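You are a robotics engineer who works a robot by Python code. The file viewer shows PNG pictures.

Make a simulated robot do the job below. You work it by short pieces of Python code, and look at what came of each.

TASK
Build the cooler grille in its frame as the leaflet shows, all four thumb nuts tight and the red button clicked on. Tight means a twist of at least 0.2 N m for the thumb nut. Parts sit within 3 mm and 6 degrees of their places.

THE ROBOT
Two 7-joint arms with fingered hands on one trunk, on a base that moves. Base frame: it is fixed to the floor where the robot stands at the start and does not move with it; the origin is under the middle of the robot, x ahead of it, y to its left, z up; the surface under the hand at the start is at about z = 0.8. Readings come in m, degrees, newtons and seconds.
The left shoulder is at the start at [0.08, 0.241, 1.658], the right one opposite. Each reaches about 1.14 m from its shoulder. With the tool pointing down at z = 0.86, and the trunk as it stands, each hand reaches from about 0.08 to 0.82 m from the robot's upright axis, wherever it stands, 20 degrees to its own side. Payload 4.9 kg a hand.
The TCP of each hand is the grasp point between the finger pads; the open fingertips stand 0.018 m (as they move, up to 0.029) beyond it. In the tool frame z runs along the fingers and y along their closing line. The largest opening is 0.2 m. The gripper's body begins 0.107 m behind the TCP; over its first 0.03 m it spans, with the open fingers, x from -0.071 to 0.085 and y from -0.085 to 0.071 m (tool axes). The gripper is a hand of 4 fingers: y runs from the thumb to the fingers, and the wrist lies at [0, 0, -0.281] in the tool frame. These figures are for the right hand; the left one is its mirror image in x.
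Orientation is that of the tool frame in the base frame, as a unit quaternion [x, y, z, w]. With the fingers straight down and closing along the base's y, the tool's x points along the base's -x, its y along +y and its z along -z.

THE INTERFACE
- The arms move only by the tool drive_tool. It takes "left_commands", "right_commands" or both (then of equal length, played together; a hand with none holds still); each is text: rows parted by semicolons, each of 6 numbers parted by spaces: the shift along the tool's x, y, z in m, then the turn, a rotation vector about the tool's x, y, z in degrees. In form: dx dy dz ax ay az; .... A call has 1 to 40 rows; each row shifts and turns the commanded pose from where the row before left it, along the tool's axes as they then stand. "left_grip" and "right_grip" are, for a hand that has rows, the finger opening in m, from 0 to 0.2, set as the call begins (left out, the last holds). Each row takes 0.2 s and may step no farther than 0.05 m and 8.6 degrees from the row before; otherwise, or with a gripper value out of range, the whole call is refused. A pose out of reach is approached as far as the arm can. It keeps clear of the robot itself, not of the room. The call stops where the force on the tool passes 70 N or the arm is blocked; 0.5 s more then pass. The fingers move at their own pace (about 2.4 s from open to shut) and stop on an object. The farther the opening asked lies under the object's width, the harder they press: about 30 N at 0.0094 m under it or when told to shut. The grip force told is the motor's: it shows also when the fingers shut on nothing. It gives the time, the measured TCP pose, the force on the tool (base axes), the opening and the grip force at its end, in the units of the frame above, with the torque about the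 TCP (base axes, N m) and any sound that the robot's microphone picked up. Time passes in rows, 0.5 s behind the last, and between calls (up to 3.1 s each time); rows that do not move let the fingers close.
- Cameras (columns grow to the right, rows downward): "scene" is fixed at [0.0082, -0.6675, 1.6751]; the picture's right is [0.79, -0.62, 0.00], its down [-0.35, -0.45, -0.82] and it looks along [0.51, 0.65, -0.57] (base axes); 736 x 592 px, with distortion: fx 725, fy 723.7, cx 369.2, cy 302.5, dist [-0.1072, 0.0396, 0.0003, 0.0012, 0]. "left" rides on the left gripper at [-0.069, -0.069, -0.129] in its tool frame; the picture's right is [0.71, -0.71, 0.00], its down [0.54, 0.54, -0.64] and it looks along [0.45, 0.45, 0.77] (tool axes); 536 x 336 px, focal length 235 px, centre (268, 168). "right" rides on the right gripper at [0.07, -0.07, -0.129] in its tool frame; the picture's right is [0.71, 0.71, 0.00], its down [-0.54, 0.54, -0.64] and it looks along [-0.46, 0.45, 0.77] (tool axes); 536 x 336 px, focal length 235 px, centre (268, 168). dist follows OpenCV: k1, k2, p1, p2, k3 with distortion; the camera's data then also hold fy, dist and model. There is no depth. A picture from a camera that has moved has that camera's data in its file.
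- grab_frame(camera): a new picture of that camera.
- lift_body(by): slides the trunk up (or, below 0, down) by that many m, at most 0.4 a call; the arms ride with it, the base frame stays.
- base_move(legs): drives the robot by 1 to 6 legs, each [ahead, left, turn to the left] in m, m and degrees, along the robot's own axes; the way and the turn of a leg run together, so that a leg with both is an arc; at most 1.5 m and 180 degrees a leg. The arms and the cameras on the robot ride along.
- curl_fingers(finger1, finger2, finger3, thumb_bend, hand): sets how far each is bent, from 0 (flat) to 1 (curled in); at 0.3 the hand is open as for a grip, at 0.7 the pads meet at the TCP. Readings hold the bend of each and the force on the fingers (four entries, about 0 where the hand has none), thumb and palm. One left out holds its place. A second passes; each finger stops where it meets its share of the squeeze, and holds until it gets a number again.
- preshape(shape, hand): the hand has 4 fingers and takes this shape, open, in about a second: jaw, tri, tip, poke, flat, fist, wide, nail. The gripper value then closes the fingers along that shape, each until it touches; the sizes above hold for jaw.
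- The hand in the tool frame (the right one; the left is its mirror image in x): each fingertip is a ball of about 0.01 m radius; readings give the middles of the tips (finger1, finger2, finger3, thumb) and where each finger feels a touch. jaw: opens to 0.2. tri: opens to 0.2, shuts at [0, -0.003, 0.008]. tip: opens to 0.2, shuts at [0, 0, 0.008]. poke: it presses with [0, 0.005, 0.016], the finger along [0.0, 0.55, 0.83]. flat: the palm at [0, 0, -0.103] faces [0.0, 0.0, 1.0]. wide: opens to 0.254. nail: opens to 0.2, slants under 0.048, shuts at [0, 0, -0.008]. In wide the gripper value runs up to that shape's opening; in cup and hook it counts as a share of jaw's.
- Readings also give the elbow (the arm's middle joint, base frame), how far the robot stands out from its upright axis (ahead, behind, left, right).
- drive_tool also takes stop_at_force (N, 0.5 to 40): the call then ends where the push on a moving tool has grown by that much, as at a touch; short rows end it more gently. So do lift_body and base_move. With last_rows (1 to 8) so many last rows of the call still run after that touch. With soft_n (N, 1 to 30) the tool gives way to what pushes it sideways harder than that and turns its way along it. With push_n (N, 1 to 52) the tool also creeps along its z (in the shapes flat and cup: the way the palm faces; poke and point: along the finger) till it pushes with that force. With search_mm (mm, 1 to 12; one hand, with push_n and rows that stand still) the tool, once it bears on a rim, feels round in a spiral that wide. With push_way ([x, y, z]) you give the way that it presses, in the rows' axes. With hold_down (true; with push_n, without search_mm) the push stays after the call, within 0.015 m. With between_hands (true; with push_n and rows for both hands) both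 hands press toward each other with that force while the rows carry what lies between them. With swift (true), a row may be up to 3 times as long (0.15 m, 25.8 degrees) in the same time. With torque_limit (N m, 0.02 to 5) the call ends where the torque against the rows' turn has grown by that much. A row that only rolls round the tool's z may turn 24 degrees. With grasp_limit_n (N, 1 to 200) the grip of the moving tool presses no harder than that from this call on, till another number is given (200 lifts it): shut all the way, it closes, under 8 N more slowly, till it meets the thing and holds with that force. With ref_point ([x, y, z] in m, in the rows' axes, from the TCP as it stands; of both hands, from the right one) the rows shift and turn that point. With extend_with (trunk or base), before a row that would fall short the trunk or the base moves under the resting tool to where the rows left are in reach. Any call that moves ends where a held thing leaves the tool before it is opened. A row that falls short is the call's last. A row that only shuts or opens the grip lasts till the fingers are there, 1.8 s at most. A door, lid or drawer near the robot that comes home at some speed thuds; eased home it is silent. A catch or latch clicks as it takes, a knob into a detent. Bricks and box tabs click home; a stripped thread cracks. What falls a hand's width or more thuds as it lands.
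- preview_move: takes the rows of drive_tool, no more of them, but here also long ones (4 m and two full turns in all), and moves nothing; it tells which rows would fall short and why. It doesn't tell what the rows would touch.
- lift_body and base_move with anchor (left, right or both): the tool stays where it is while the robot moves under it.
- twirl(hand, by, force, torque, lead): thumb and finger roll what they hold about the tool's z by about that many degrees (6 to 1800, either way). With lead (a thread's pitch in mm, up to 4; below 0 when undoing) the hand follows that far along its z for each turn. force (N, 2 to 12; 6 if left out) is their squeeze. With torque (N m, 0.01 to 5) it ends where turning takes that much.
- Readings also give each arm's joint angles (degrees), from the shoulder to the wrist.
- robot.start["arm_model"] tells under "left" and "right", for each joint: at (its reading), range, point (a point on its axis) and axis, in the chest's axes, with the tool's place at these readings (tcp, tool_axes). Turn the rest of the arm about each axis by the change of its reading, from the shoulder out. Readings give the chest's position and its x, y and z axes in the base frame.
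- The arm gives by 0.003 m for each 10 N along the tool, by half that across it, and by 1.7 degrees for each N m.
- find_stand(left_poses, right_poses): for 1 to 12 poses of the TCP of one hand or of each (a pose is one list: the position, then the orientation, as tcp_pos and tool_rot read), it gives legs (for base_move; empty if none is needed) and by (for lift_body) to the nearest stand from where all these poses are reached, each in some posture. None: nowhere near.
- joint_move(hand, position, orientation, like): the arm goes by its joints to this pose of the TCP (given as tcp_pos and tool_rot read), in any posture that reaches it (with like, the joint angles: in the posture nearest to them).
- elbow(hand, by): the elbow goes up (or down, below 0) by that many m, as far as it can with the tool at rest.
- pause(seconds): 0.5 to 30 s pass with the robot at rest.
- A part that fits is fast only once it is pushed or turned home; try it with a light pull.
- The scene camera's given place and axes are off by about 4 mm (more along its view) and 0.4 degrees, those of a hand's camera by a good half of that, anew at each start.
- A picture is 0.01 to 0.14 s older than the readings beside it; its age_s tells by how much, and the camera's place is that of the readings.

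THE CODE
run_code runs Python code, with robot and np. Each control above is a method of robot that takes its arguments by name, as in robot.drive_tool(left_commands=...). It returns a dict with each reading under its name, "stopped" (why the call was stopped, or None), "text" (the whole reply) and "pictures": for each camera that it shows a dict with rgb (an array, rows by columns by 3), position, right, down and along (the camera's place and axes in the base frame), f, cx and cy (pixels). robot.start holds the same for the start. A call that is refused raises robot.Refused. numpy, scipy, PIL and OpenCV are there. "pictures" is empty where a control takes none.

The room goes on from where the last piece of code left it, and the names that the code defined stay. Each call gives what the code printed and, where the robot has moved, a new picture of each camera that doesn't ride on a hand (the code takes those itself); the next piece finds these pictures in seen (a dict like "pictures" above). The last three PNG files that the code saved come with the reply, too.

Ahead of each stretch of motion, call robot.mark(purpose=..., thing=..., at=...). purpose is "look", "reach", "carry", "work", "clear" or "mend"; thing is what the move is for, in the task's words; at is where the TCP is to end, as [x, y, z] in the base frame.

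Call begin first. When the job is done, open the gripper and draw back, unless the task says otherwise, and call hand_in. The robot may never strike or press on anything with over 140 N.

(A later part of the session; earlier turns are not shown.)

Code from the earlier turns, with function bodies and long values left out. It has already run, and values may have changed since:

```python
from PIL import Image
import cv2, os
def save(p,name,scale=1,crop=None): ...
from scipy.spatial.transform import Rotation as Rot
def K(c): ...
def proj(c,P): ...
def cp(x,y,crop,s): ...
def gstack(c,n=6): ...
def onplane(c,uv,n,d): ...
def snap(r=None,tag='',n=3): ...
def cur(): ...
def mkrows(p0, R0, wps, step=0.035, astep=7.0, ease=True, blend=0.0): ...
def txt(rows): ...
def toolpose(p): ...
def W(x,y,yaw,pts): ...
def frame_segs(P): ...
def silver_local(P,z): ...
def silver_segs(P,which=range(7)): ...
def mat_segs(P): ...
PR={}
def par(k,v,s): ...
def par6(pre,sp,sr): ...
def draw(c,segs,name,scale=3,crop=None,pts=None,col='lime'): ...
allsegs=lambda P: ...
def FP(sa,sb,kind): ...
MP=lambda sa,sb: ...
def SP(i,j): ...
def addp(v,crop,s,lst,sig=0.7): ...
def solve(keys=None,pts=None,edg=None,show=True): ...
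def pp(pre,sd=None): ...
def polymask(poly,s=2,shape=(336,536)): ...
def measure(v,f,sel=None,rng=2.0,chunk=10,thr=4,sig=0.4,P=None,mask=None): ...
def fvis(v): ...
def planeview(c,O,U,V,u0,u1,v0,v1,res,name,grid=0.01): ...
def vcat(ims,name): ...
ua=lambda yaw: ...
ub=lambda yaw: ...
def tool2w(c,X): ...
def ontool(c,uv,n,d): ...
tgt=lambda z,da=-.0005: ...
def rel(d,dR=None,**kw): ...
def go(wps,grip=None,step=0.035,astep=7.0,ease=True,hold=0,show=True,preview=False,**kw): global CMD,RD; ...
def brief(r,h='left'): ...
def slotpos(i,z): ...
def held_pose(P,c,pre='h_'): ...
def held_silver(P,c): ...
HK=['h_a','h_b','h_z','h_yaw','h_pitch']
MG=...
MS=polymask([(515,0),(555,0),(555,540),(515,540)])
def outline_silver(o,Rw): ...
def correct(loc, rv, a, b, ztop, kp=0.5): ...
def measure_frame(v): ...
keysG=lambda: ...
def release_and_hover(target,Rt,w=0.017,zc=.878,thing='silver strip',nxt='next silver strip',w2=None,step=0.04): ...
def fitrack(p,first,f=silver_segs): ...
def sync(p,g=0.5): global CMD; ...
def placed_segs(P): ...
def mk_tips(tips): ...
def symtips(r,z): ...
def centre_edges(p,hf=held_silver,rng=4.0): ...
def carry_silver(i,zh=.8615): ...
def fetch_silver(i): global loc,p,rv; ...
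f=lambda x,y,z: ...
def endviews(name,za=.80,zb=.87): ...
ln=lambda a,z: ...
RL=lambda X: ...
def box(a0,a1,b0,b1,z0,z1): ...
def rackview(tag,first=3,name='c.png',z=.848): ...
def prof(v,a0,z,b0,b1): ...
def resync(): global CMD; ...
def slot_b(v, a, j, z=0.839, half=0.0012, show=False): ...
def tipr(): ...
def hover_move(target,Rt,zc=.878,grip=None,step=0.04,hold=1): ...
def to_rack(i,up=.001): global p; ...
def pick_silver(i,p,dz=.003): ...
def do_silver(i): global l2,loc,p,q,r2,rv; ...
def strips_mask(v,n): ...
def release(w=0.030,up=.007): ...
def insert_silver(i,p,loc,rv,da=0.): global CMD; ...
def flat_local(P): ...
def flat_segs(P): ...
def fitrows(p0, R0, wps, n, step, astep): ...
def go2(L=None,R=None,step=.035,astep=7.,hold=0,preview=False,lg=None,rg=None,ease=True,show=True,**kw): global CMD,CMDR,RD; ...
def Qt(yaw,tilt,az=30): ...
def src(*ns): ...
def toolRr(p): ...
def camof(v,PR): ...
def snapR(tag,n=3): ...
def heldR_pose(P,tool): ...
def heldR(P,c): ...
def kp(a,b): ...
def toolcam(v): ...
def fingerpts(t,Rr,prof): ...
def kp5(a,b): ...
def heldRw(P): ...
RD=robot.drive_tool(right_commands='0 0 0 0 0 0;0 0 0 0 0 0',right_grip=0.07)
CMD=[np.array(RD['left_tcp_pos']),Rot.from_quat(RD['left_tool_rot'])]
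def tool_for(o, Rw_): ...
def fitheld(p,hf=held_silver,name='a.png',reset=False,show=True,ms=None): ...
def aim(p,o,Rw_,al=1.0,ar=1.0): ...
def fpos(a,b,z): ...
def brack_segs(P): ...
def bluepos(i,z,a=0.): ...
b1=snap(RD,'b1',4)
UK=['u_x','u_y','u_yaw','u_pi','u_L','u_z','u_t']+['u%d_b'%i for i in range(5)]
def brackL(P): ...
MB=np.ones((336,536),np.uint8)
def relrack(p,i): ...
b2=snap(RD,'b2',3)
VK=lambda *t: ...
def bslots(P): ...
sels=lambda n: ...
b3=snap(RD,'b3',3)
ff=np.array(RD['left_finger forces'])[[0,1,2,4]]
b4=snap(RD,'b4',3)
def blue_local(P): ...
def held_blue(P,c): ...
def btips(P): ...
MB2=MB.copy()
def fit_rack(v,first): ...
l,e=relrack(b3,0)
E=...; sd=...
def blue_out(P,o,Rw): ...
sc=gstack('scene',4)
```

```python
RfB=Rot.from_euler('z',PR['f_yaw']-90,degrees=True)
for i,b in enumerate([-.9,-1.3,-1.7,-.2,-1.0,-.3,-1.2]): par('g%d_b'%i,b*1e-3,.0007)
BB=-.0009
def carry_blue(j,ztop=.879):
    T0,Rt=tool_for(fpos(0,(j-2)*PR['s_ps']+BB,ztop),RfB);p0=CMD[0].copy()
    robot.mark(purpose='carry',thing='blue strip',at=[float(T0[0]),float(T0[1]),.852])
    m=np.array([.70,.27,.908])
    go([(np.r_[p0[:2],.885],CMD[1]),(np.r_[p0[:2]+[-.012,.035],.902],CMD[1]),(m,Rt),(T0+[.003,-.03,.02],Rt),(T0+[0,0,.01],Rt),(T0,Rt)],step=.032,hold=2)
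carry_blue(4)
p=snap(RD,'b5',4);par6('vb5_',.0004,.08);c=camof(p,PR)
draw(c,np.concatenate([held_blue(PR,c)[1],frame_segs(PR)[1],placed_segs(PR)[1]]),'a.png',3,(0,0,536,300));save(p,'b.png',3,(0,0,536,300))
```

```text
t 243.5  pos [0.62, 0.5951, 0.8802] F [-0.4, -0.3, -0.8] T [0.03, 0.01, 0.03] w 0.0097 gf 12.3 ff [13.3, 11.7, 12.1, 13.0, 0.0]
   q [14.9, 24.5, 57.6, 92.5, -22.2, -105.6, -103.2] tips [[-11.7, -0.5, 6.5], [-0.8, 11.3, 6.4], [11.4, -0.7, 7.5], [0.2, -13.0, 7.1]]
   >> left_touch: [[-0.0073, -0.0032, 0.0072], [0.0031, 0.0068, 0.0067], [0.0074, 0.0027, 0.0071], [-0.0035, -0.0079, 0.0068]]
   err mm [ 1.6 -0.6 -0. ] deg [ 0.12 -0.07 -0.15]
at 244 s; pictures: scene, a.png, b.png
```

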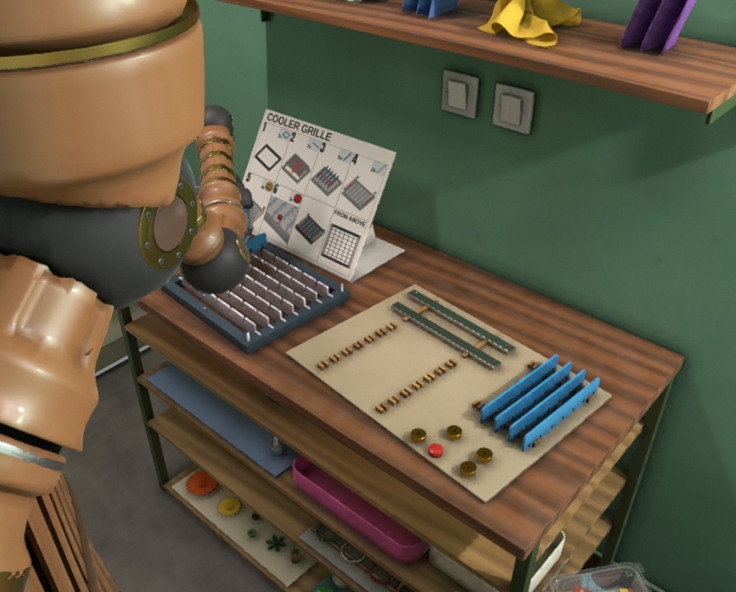

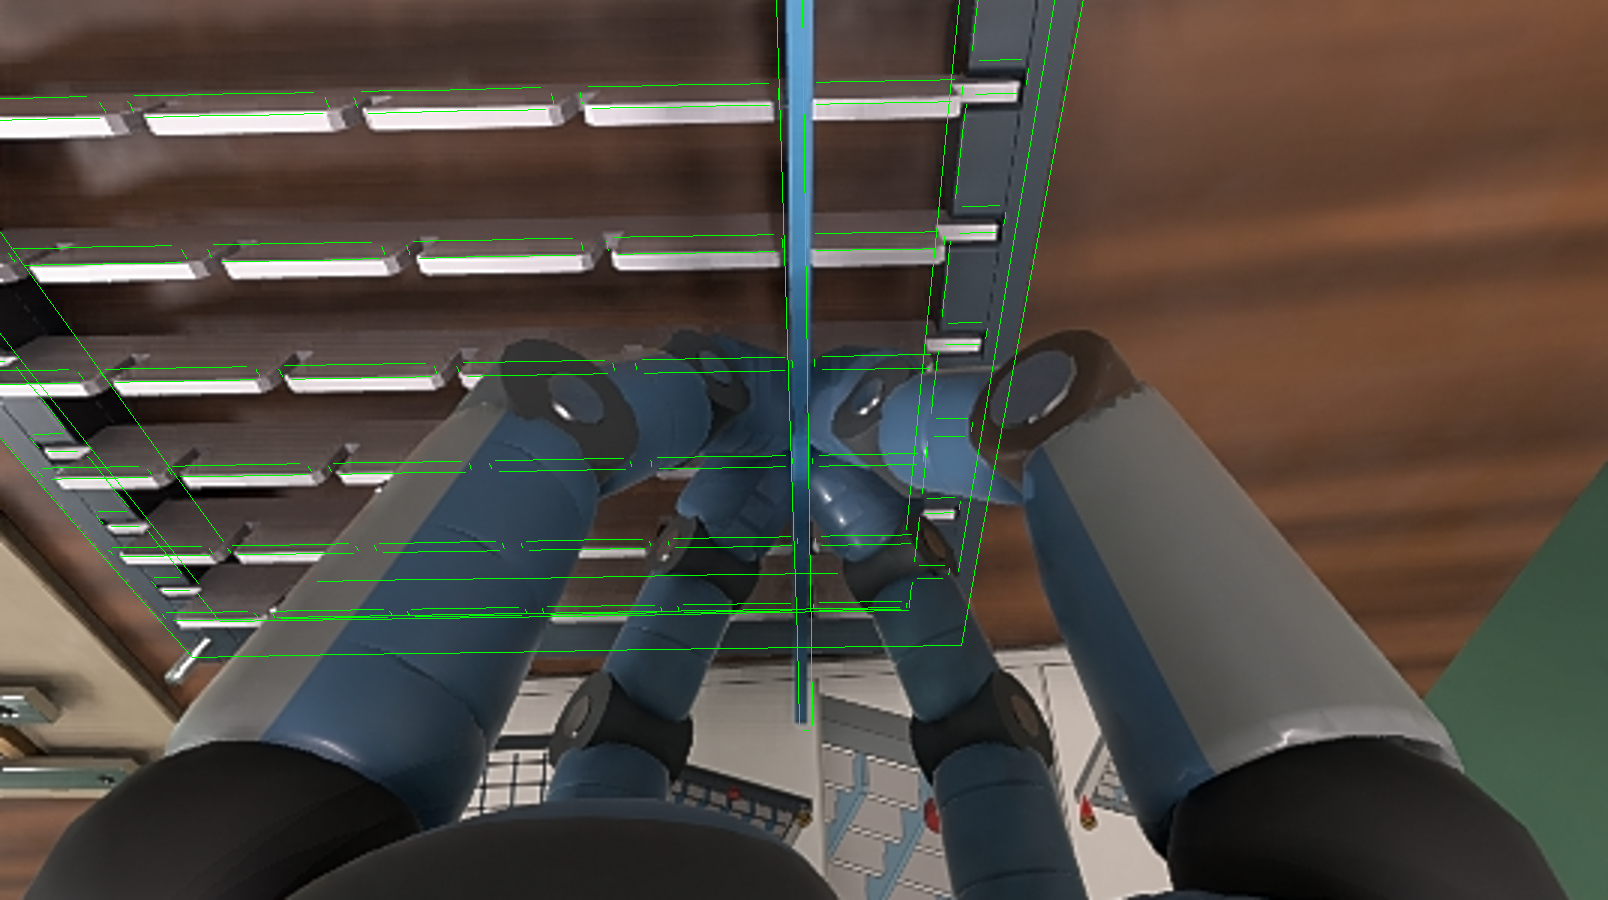

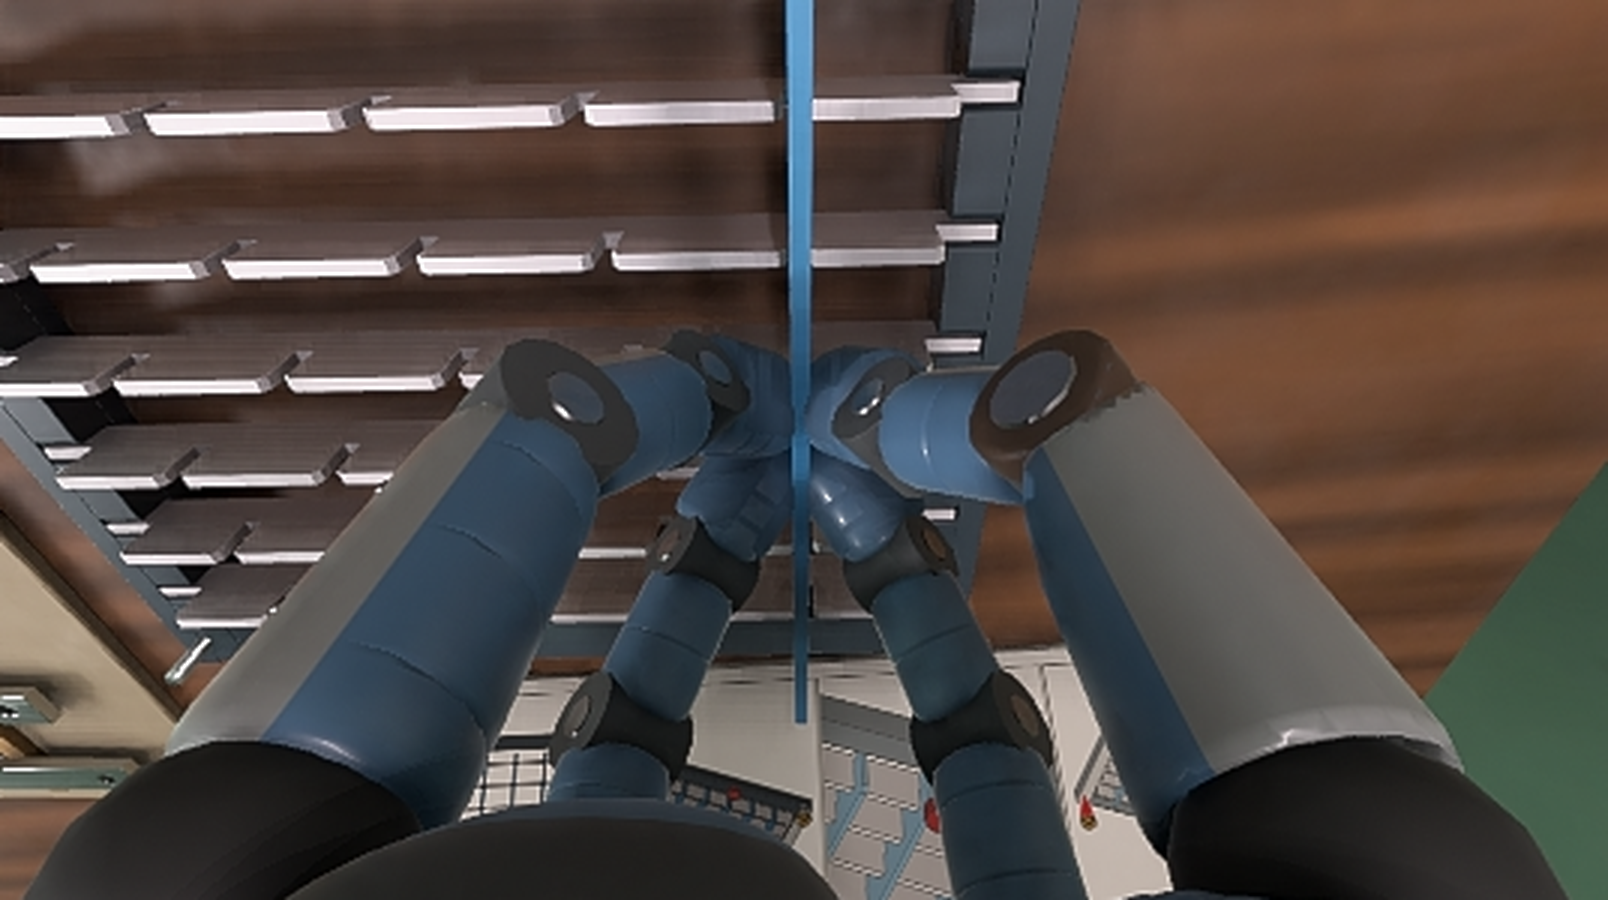

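```python
par6('vb5_',.004,.25);d=-.0045*ua(PR['f_yaw'])+.0012*ub(PR['f_yaw']);PR['vb5_x'],PR['vb5_y']=d[:2]
c=camof(p,PR)
Image.fromarray((MG*120+MS*100).astype(np.uint8)).resize((1072,672)).save('b.png')
draw(c,np.concatenate([frame_segs(PR)[1],placed_segs(PR)[1]]),'a.png',3,(0,0,536,300))
```

```text
at 244 s; pictures: b.png, a.png
```

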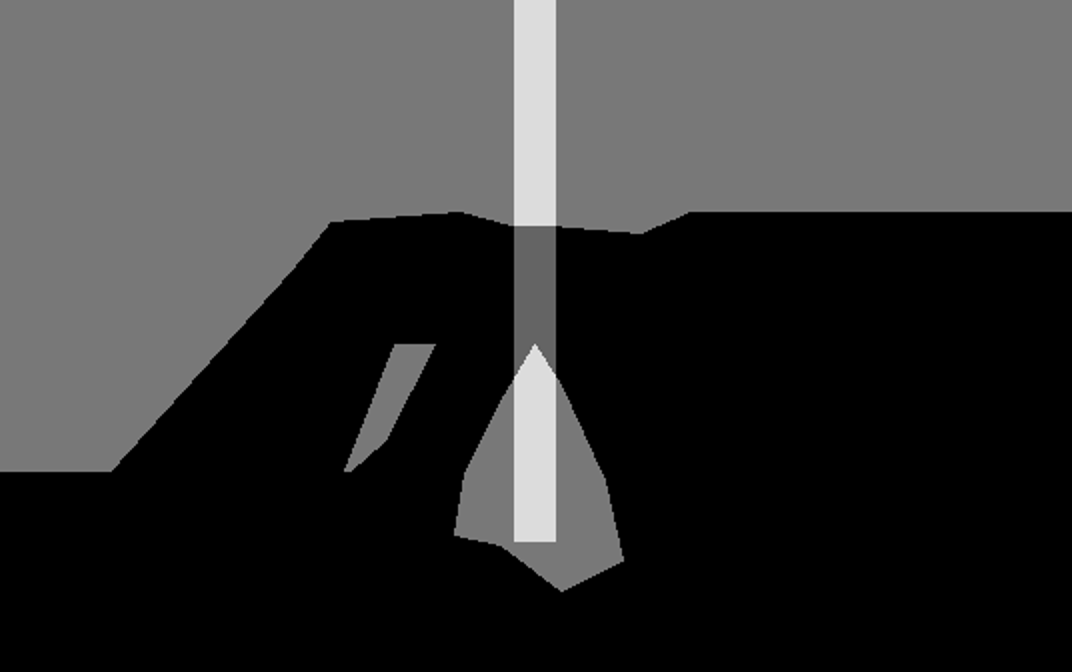

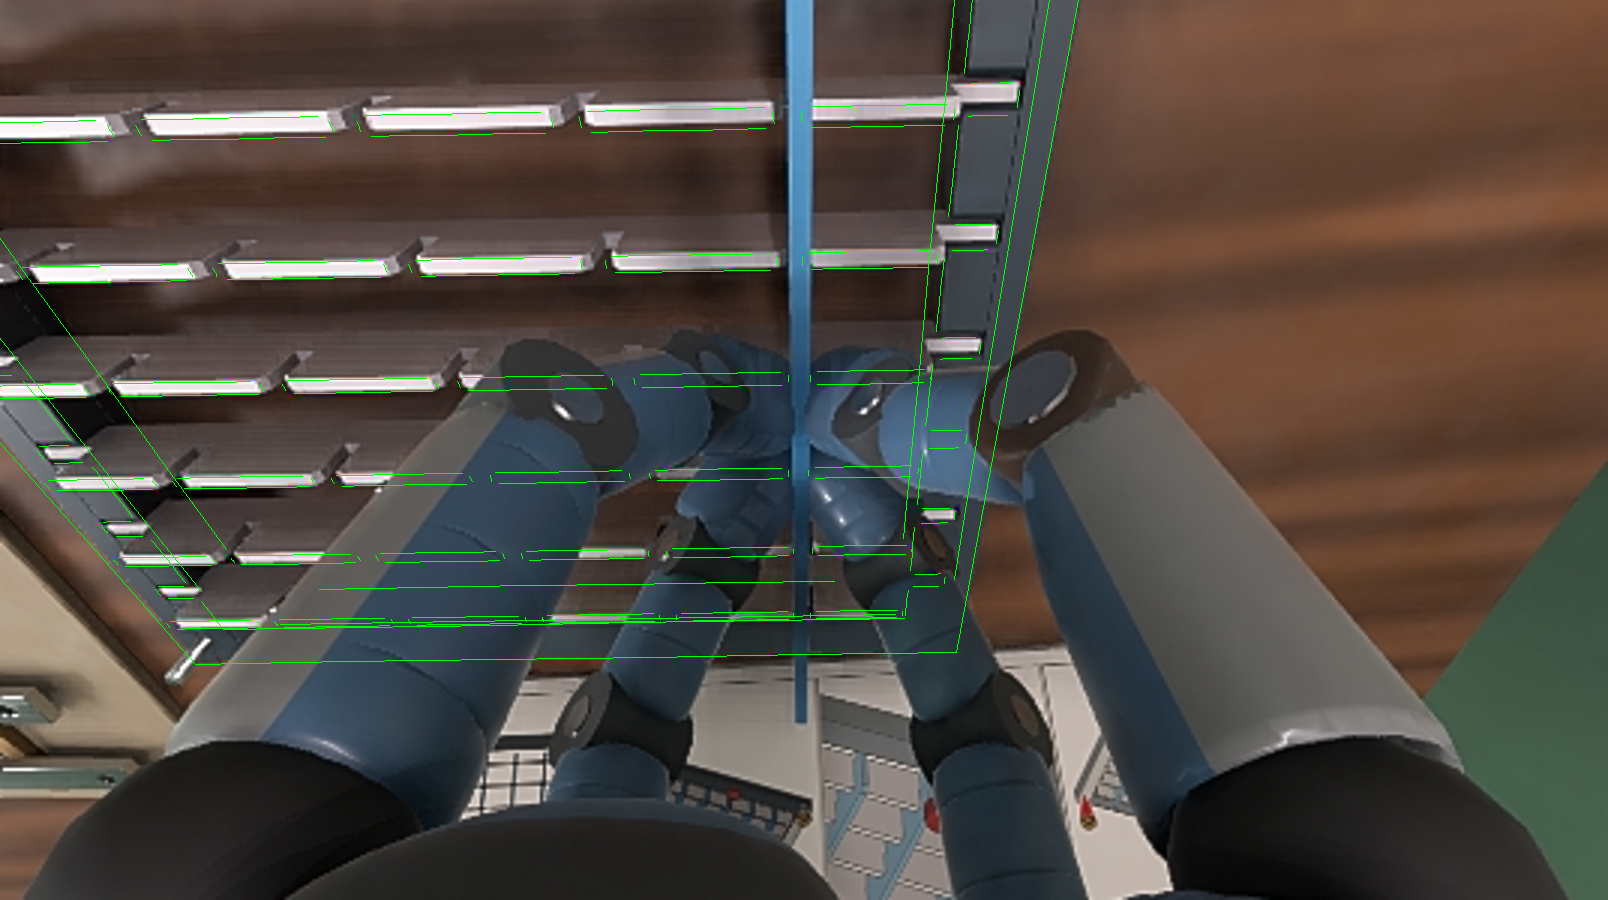

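```python
par('s_mo',.0041,.0005);par('g_z',.8385,.0004)
def grid_segs(P):
    t=P['s_t']/2;ps=P['s_ps'];mo=P['s_mo'];Lb=P['s_Lb'];z=P['g_z'];nm=[];G=[]
    for i in range(7):
        a=(i-3)*P['f_pi']+P['g%d_a'%i];b=P['g%d_b'%i]
        e=[-Lb]+[(j-2)*ps+k*mo for j in range(5) for k in(-1,1)]+[Lb]
        for j in range(6):
            for k in(-1,1): nm.append('side%d%d'%(i,j));G.append([[a+k*t,b+e[2*j]+.003,z],[a+k*t,b+e[2*j+1]-.003,z]])
        for j in range(1,11): nm.append('mo%d%d%s'%(i,(j-1)//2,'-+'[(j-1)%2]));G.append([[a-t*.5,b+e[j],z],[a+t*.5,b+e[j],z]])
    return nm,W(P['f_x'],P['f_y'],P['f_yaw'],np.array(G))
BLUE=[]   # rows that already hold a blue strip
def blue_mask(v):
    c=camof(v,PR);m=np.zeros((336,536),np.uint8)
    for j in BLUE:
        As=np.linspace(-.11,.11,12)
        for a0,a1 in zip(As[:-1],As[1:]):
            u=proj(c,fpos_(np.array([[a,(j-2)*PR['s_ps']+BB+s*.0025,z] for s in(-1,1) for a in(a0,a1) for z in(.8385,.849)])))
            if u.min()>-3000: cv2.fillConvexPoly(m,cv2.convexHull(u.round().astype(np.int32)),1)
    return cv2.dilate(m,np.ones((5,5),np.uint8))
fpos_=lambda X:W(PR['f_x'],PR['f_y'],PR['f_yaw'],X)
GK=['g%d_%s'%(i,k) for i in range(7) for k in 'ab']
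DV=np.array([0.,0,0])
def fitblue(p,j,name='a.png',free=(),show=False,init=None,rgs=(2.5,1.5,1.2)):
    pre='v'+p['tag']+'_';par6(pre,.002,.2);d=DV if init is None else init
    for k,x in zip('xyz',d): par(pre+k,x,.0015)
    mk=MG.copy();mk[:,261:273]=0;mk&=1-blue_mask(p)
    for rg in(5,2.5,1.2):
        Eh=[measure(p,held_blue,lambda n:n=='side',rng=rg,thr=12,mask=MB2,sig=.3)];solve(['h_a','h_yaw'],[],Eh,show=False)
    Eh.append(measure(p,held_blue,lambda n:n=='tip',rng=4,thr=5,sig=.3))
    for rg in rgs:
        E=Eh+[measure(p,grid_segs,lambda n:n[:4]=='side',rng=rg,thr=20,mask=mk,sig=.4,chunk=20),measure(p,grid_segs,lambda n:n[:2]=='mo' and (int(n[3])==j or (int(n[3])<j)==(n[4]=='+')),rng=rg+.5,thr=15,mask=mk,sig=.4)]
        sd=solve(HK+VK(p['tag'])+list(free),[],E,show=show and rg<1.3)
    c=camof(p,PR);o,Rw=held_pose(PR,c);loc=W(0,0,-PR['f_yaw'],o-[PR['f_x'],PR['f_y'],0]);loc[1]-=(j-2)*PR['s_ps']
    rv=W(0,0,-PR['f_yaw'],(Rw*RfB.inv()).as_rotvec(degrees=True))
    pp('h_');pp(pre);print('blue in frame mm',(loc*1e3).round(2).tolist(),'rot',rv.round(2))
    if name: draw(c,np.concatenate([held_blue(PR,c)[1],grid_segs(PR)[1]]),name,3,(0,0,536,260),np.concatenate([e[4] for e in E]))
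    return loc,rv,E
for i in range(7): par('g%d_a'%i,0,.0003)
loc,rv,E=fitblue(p,4,free=GK+['s_mo','g_z'],show=True,init=-.0032*ua(PR['f_yaw']));pp('g');pp('s_mo')
```

```text
edge b5 held_blue 30 med|r| px 0.24
 edge b5 held_blue 1 med|r| px 0.01
 edge b5 grid_segs 64 med|r| px 0.1
 edge b5 grid_segs 14 med|r| px 0.12
h_a=0.0002  h_b=0.0003  h_z=-0.0015  h_yaw=-0.0480  h_pitch=-0.3397
vb5_x=-0.0035  vb5_rx=-0.1922  vb5_y=0.0002  vb5_ry=0.3168  vb5_z=0.0003  vb5_rz=-0.1740
blue in frame mm [-0.67, -0.54, 879.23] rot [-0.02  1.74 -1.25]
g_z=0.8385  g0_a=-0.0000  g0_b=-0.0009  g1_a=-0.0004  g1_b=-0.0013  g2_a=-0.0001  g2_b=-0.0013  g3_a=0.0001  g3_b=-0.0009  g4_a=0.0002  g4_b=-0.0005  g5_a=0.0002  g5_b=-0.0006  g6_a=-0.0000  g6_b=-0.0012
s_mo=0.0038
at 244 s; pictures: a.png
```

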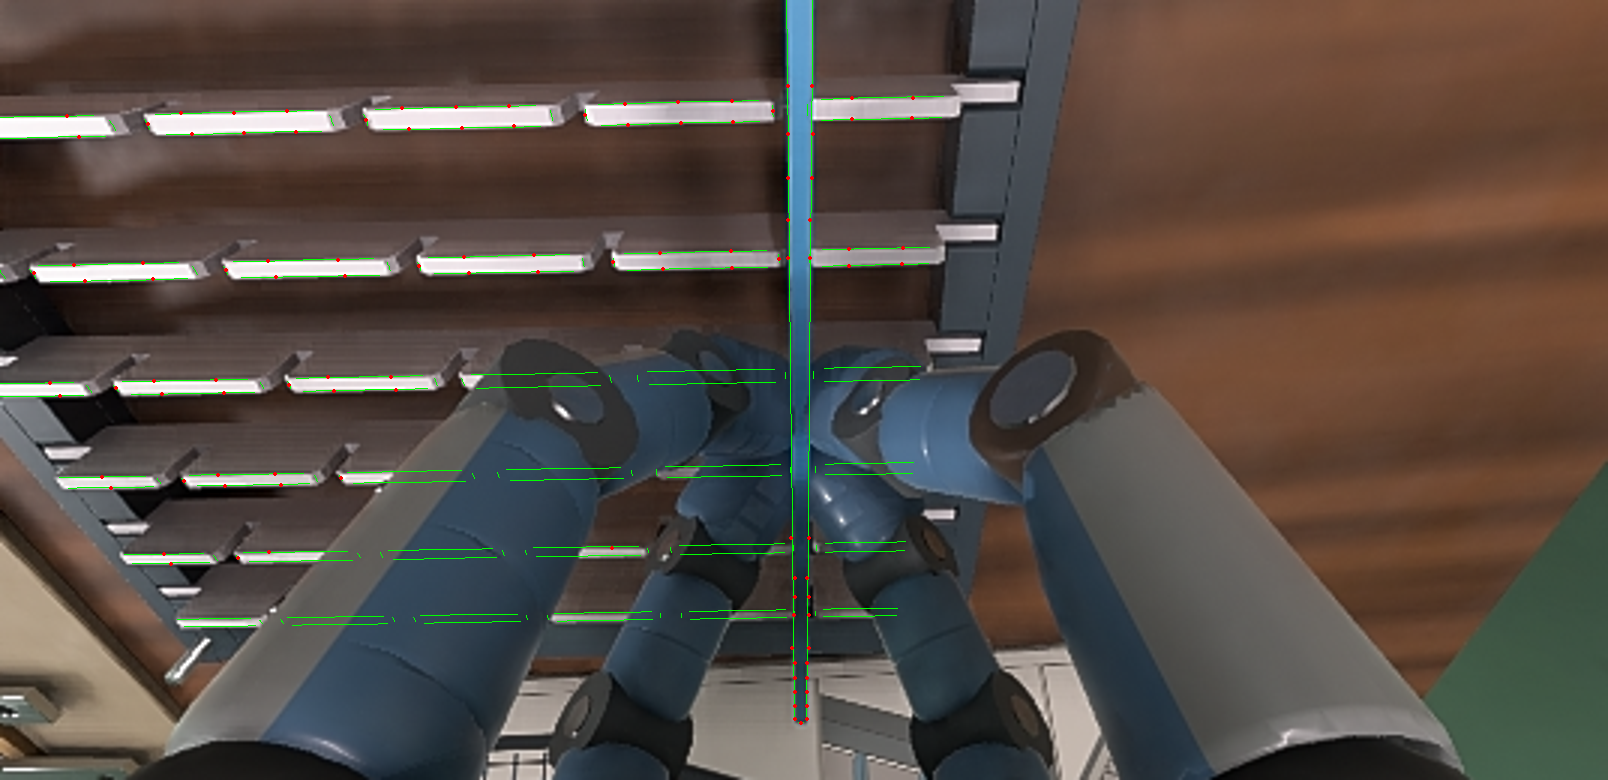

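```python
DV=np.array([PR['vb5_'+k] for k in 'xyz'])
for k in GK: par(k,PR[k],.0004)
par('h_pitch',PR['h_pitch'],.7)
j=4;bj=(j-2)*PR['s_ps']+BB
P1,R1=aim(p,fpos(0,bj,.877),RfB)
go([(P1,R1),(P1-[0,0,.009],R1)],step=.0025,astep=1.2,ease=False,stop_at_force=4)
q=snap(RD,'b6',3);loc,rv,E=fitblue(q,4)
```

```text
t 245.8  pos [0.6204, 0.5954, 0.87] F [0.3, 0.2, -1.0] T [0.01, -0.01, 0.0] w 0.0097 gf 11.3 ff [13.5, 12.1, 12.4, 13.3, 0.0]
   q [13.9, 23.3, 58.8, 92.7, -20.0, -103.8, -101.3] tips [[-11.7, -0.5, 6.5], [-0.8, 11.3, 6.4], [11.4, -0.7, 7.5], [0.2, -13.0, 7.1]]
   >> left_touch: [[-0.0073, -0.0041, 0.0068], [0.0042, 0.0073, 0.007], [0.007, 0.0025, 0.0068], [-0.0045, -0.0079, 0.0072]]
   err mm [1.3 0.  1. ] deg [0.25 0.16 0.04]
h_a=0.0002  h_b=0.0003  h_z=-0.0014  h_yaw=0.0099  h_pitch=-0.2294
vb6_x=-0.0031  vb6_rx=-0.1459  vb6_y=-0.0010  vb6_ry=0.3020  vb6_z=0.0006  vb6_rz=-0.1206
blue in frame mm [-0.26, -1.32, 869.07] rot [0.13 0.03 0.29]
at 246 s; pictures: scene, a.png
```

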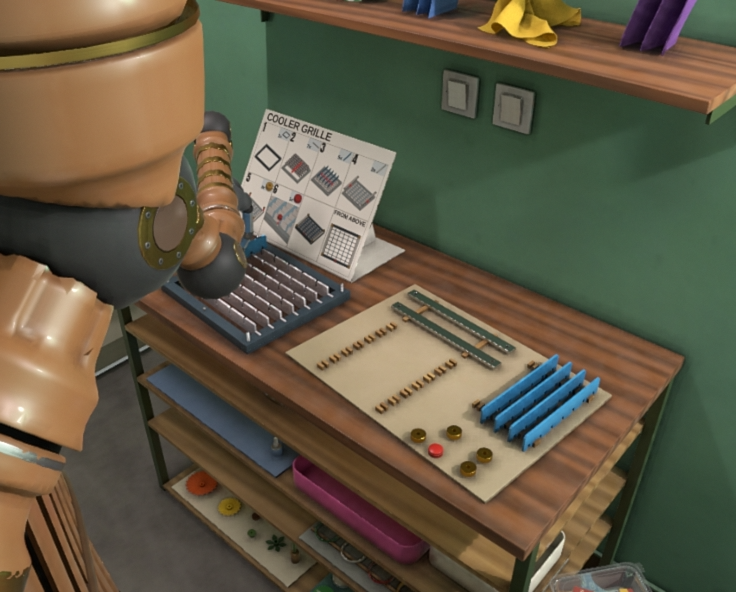

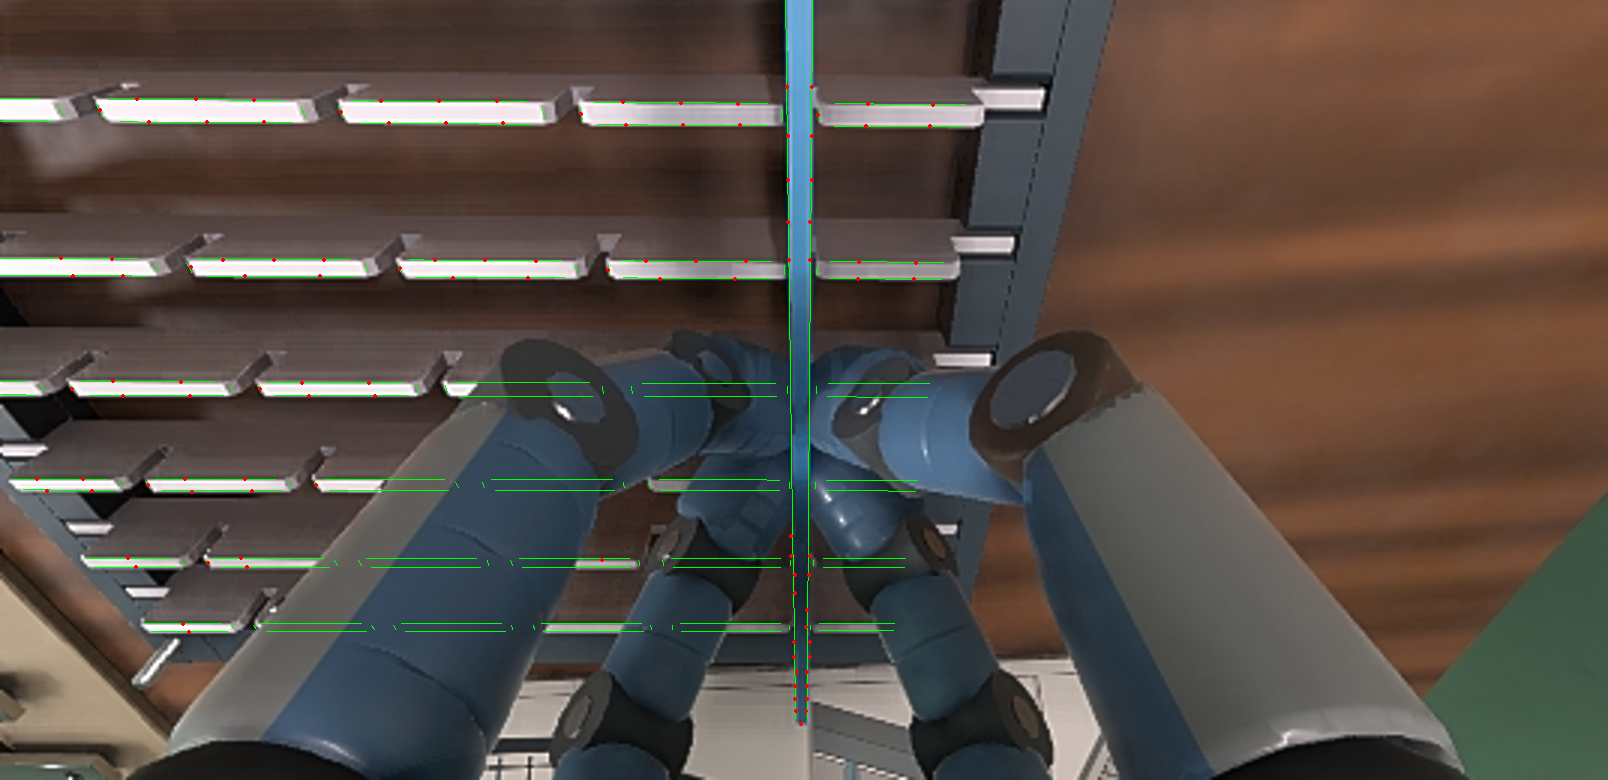

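```python
P1=CMD[0]+.0003*ub(PR['f_yaw'])+.0002*ua(PR['f_yaw'])-[0,0,.002];R1=Rot.from_euler('z',-.15,degrees=True)*CMD[1]
go([(P1,R1),(P1-[0,0,.022],R1)],step=.002,ease=False,stop_at_force=6)
q=snap(RD,'b7',3);loc,rv,E=fitblue(q,4)
```

```text
t 248.8 STOPPED pos [0.6206, 0.5946, 0.8531] F [-0.5, -0.2, 2.0] T [0.0, 0.03, -0.02] w 0.0091 gf 11.6 ff [14.1, 12.3, 12.5, 13.5, 0.0]
   q [14.2, 22.7, 58.6, 90.7, -19.3, -101.7, -100.7] tips [[-11.7, -0.5, 6.5], [-0.8, 11.3, 6.4], [11.4, -0.7, 7.5], [0.2, -13.0, 7.1]]
   >> left_touch: [[-0.008, -0.0036, 0.0083], [0.0037, 0.0075, 0.0072], [0.0073, 0.0037, 0.007], [-0.0037, -0.0077, 0.0062]]
   >> stopped in row 12 (left hand): the force on the tool changed by as much as was asked; the commanded pose now lies on the row's line, as far along as the tool got
   err mm [ 1.3 -1.1  0. ] deg [0.25 0.16 0.03]
h_a=0.0003  h_b=0.0003  h_z=-0.0012  h_yaw=-0.2183  h_pitch=-0.2633
vb7_x=-0.0037  vb7_rx=-0.2460  vb7_y=-0.0001  vb7_ry=0.4278  vb7_z=-0.0002  vb7_rz=-0.0091
blue in frame mm [-0.32, -1.09, 851.88] rot [0.09 0.2  0.07]
at 249 s; pictures: scene, a.png
```

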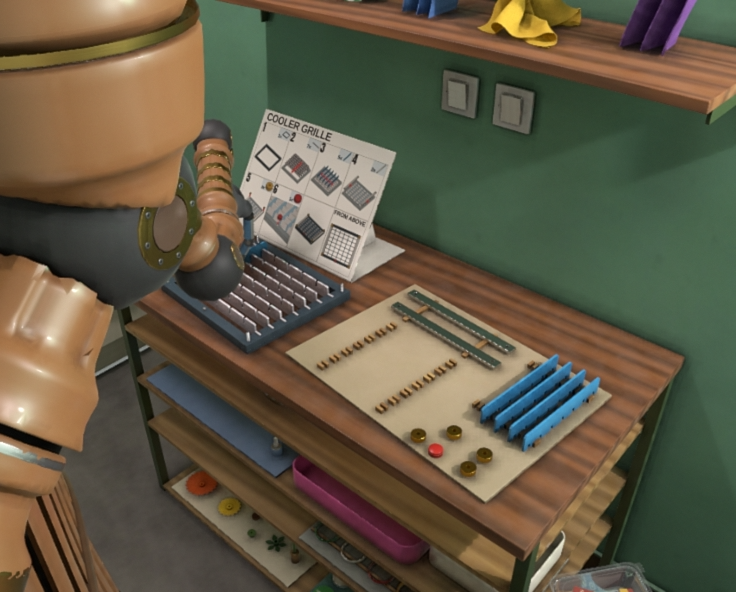

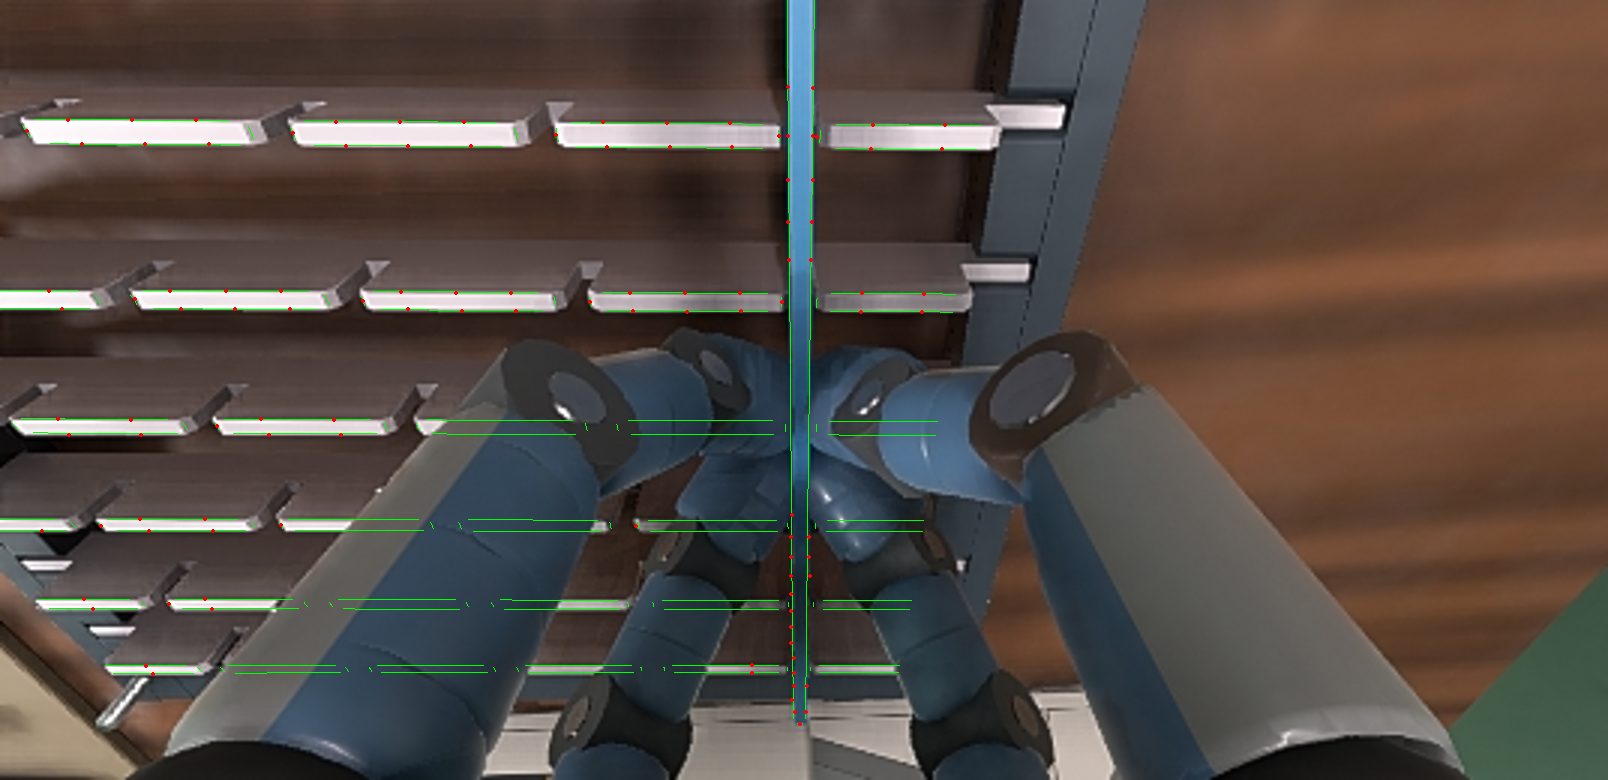

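```python
c=camof(q,PR)
n=ua(PR['f_yaw']);dd=n@fpos(-2*PR['f_pi']-.002,0,0)
for u in[(559,102),(316,102)]: print('slot bottom',onplane(c,cp(*u,(0,0),3),n,dd))
robot.mark(purpose='clear',thing='blue strip 1',at=[float(CMD[0][0]),float(CMD[0][1]),.868])
print(release(w=.028,up=.012));brief(RD)
q=snap(RD,'b8',3);save(q,'a.png',3,(0,0,536,260))
```

```text
slot bottom [0.55874188 0.53973318 0.81838707]
slot bottom [0.56372402 0.49183307 0.81991472]
   err mm [ 1.   0.7 -1.8] deg [0.2  0.01 0.19]
   released: r [24.4 24.4 24.3 24.6] ff [0.1, 0.0, 0.1, 0.0, 0.1, 0.0]
True
t 250.1  pos [0.6203, 0.5964, 0.8633] F [-0.7, 0.2, -0.3] T [0.01, -0.01, -0.01] w 0.028 gf 0.1 ff [0.1, 0.0, 0.1, 0.1, 0.0]
   q [14.4, 23.0, 58.3, 91.8, -19.6, -103.0, -101.0] tips [[-24.4, 0.2, 7.3], [0.1, 24.4, 7.4], [24.3, -0.7, 8.5], [0.0, -24.6, 7.9]]
at 250 s; pictures: scene, a.png
```

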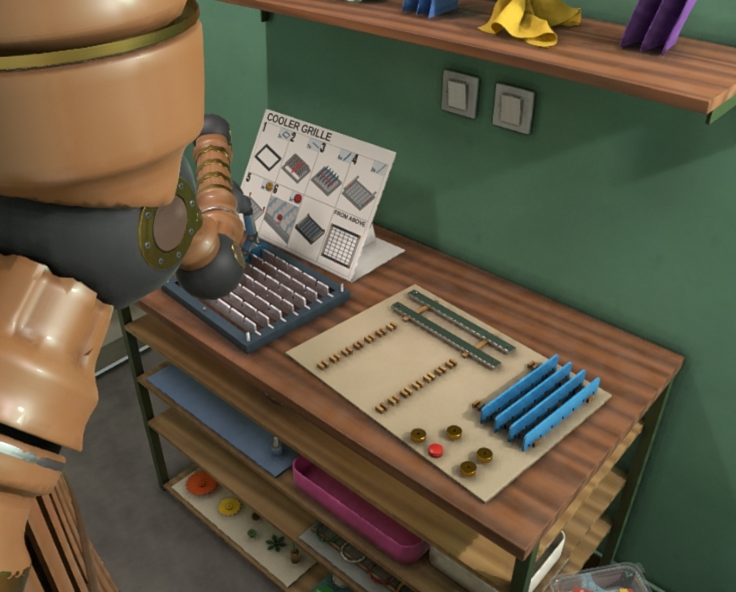

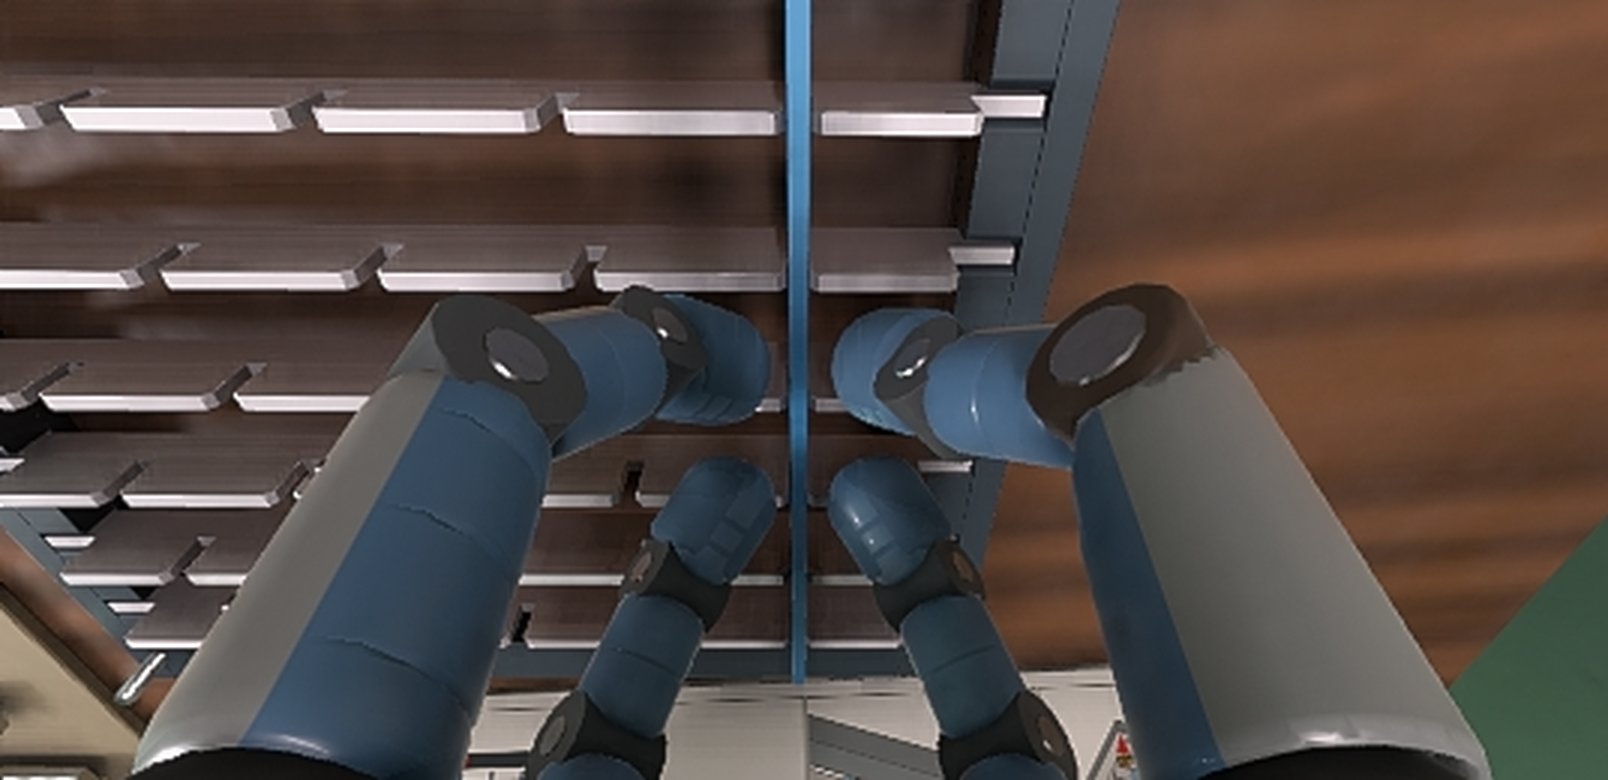

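```python
DV=np.array([-.0034,-.0003,.0002])
def mk_seated(j):
    for k,v,s in(('z',.845,.005),('a',0,.0003),('b',BB,.0006),('yaw',0,.2)): par('q%d_%s'%(j,k),v,s)
    def seated(P):
        nm,sg=blue_local(P);o=W(P['f_x'],P['f_y'],P['f_yaw'],[P['q%d_a'%j],(j-2)*P['s_ps']+P['q%d_b'%j],0])
        return nm,W(o[0],o[1],P['f_yaw']-90+P['q%d_yaw'%j],sg+[0,0,P['q%d_z'%j]])
    return seated
MO=np.zeros((336,536),np.uint8);MO[:93]=1;cv2.fillConvexPoly(MO,np.array([[0,90],[138,90],[128,122],[50,235],[0,235]]),1);MO[185:235,235:300]=1
def fitview(p,j,mask=MO,rgs=(2.5,1.5,1.2),free=()):
    pre='v'+p['tag']+'_';par6(pre,.002,.2)
    for k,x in zip('xyz',DV): par(pre+k,x,.0015)
    par(pre+'rx',-.2,.15);par(pre+'ry',.35,.15)
    mk=mask.copy();mk[:,261:273]=0;mk&=1-blue_mask(p)
    for rg in rgs:
        E=[measure(p,grid_segs,lambda n:n[:4]=='side',rng=rg,thr=20,mask=mk,sig=.4,chunk=20),measure(p,grid_segs,lambda n:n[:2]=='mo' and (int(n[3])==j or (int(n[3])<j)==(n[4]=='+')),rng=rg+.5,thr=15,mask=mk,sig=.4)]
        solve(VK(p['tag'])+list(free),[],E,show=False)
    return E
def blueheight(p,j,name='a.png'):
    E=fitview(p,j);f=mk_seated(j);c=camof(p,PR)
    # far tip: last blue pixel along the strip's line
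    u0=proj(c,fpos(.107,(j-2)*PR['s_ps']+BB,.845));x=int(round(u0[0]));col=p['rgbf'][:,x-1:x+2].mean(1);bl=col[:,2]-col[:,0]
    ys=np.arange(int(u0[1])-10,int(u0[1])+16);g=bl[ys-1]-bl[ys+1];y=ys[np.argmax(g)];k=np.argmax(g)
    if 0<k<len(g)-1: y=y+.5*(g[k-1]-g[k+1])/(g[k-1]-2*g[k]+g[k+1])
    n=ua(PR['f_yaw']);X=onplane(c,(u0[0],y),n,n@fpos(PR['u_Lv'],0,0));print('far tip z',X[2].round(4))
    PR['q%d_z'%j]=X[2]
    if name: draw(c,np.concatenate([f(PR)[1],grid_segs(PR)[1]]),name,3,(0,0,536,260),np.concatenate([e[4] for e in E]))
    return X[2]
blueheight(q,4)
c=camof(q,PR);n=ua(PR['f_yaw']);ims=[]
cc=dict(c);cc['rgb']=np.clip(255*(q['rgbf']/255)**.7,0,255).astype(np.uint8)
I=Image.new('RGB',(1200,900))
for k,i in enumerate((2,3,4)):
    I.paste(planeview(cc,fpos((i-3)*PR['f_pi']-.002,0,.8),ub(PR['f_yaw']),[0,0,1],-.14,.04,.002,.047,.00015,None),(0,300*k))
I.save('b.png')
```

```text
far tip z 0.8461
at 250 s; pictures: a.png, b.png
```

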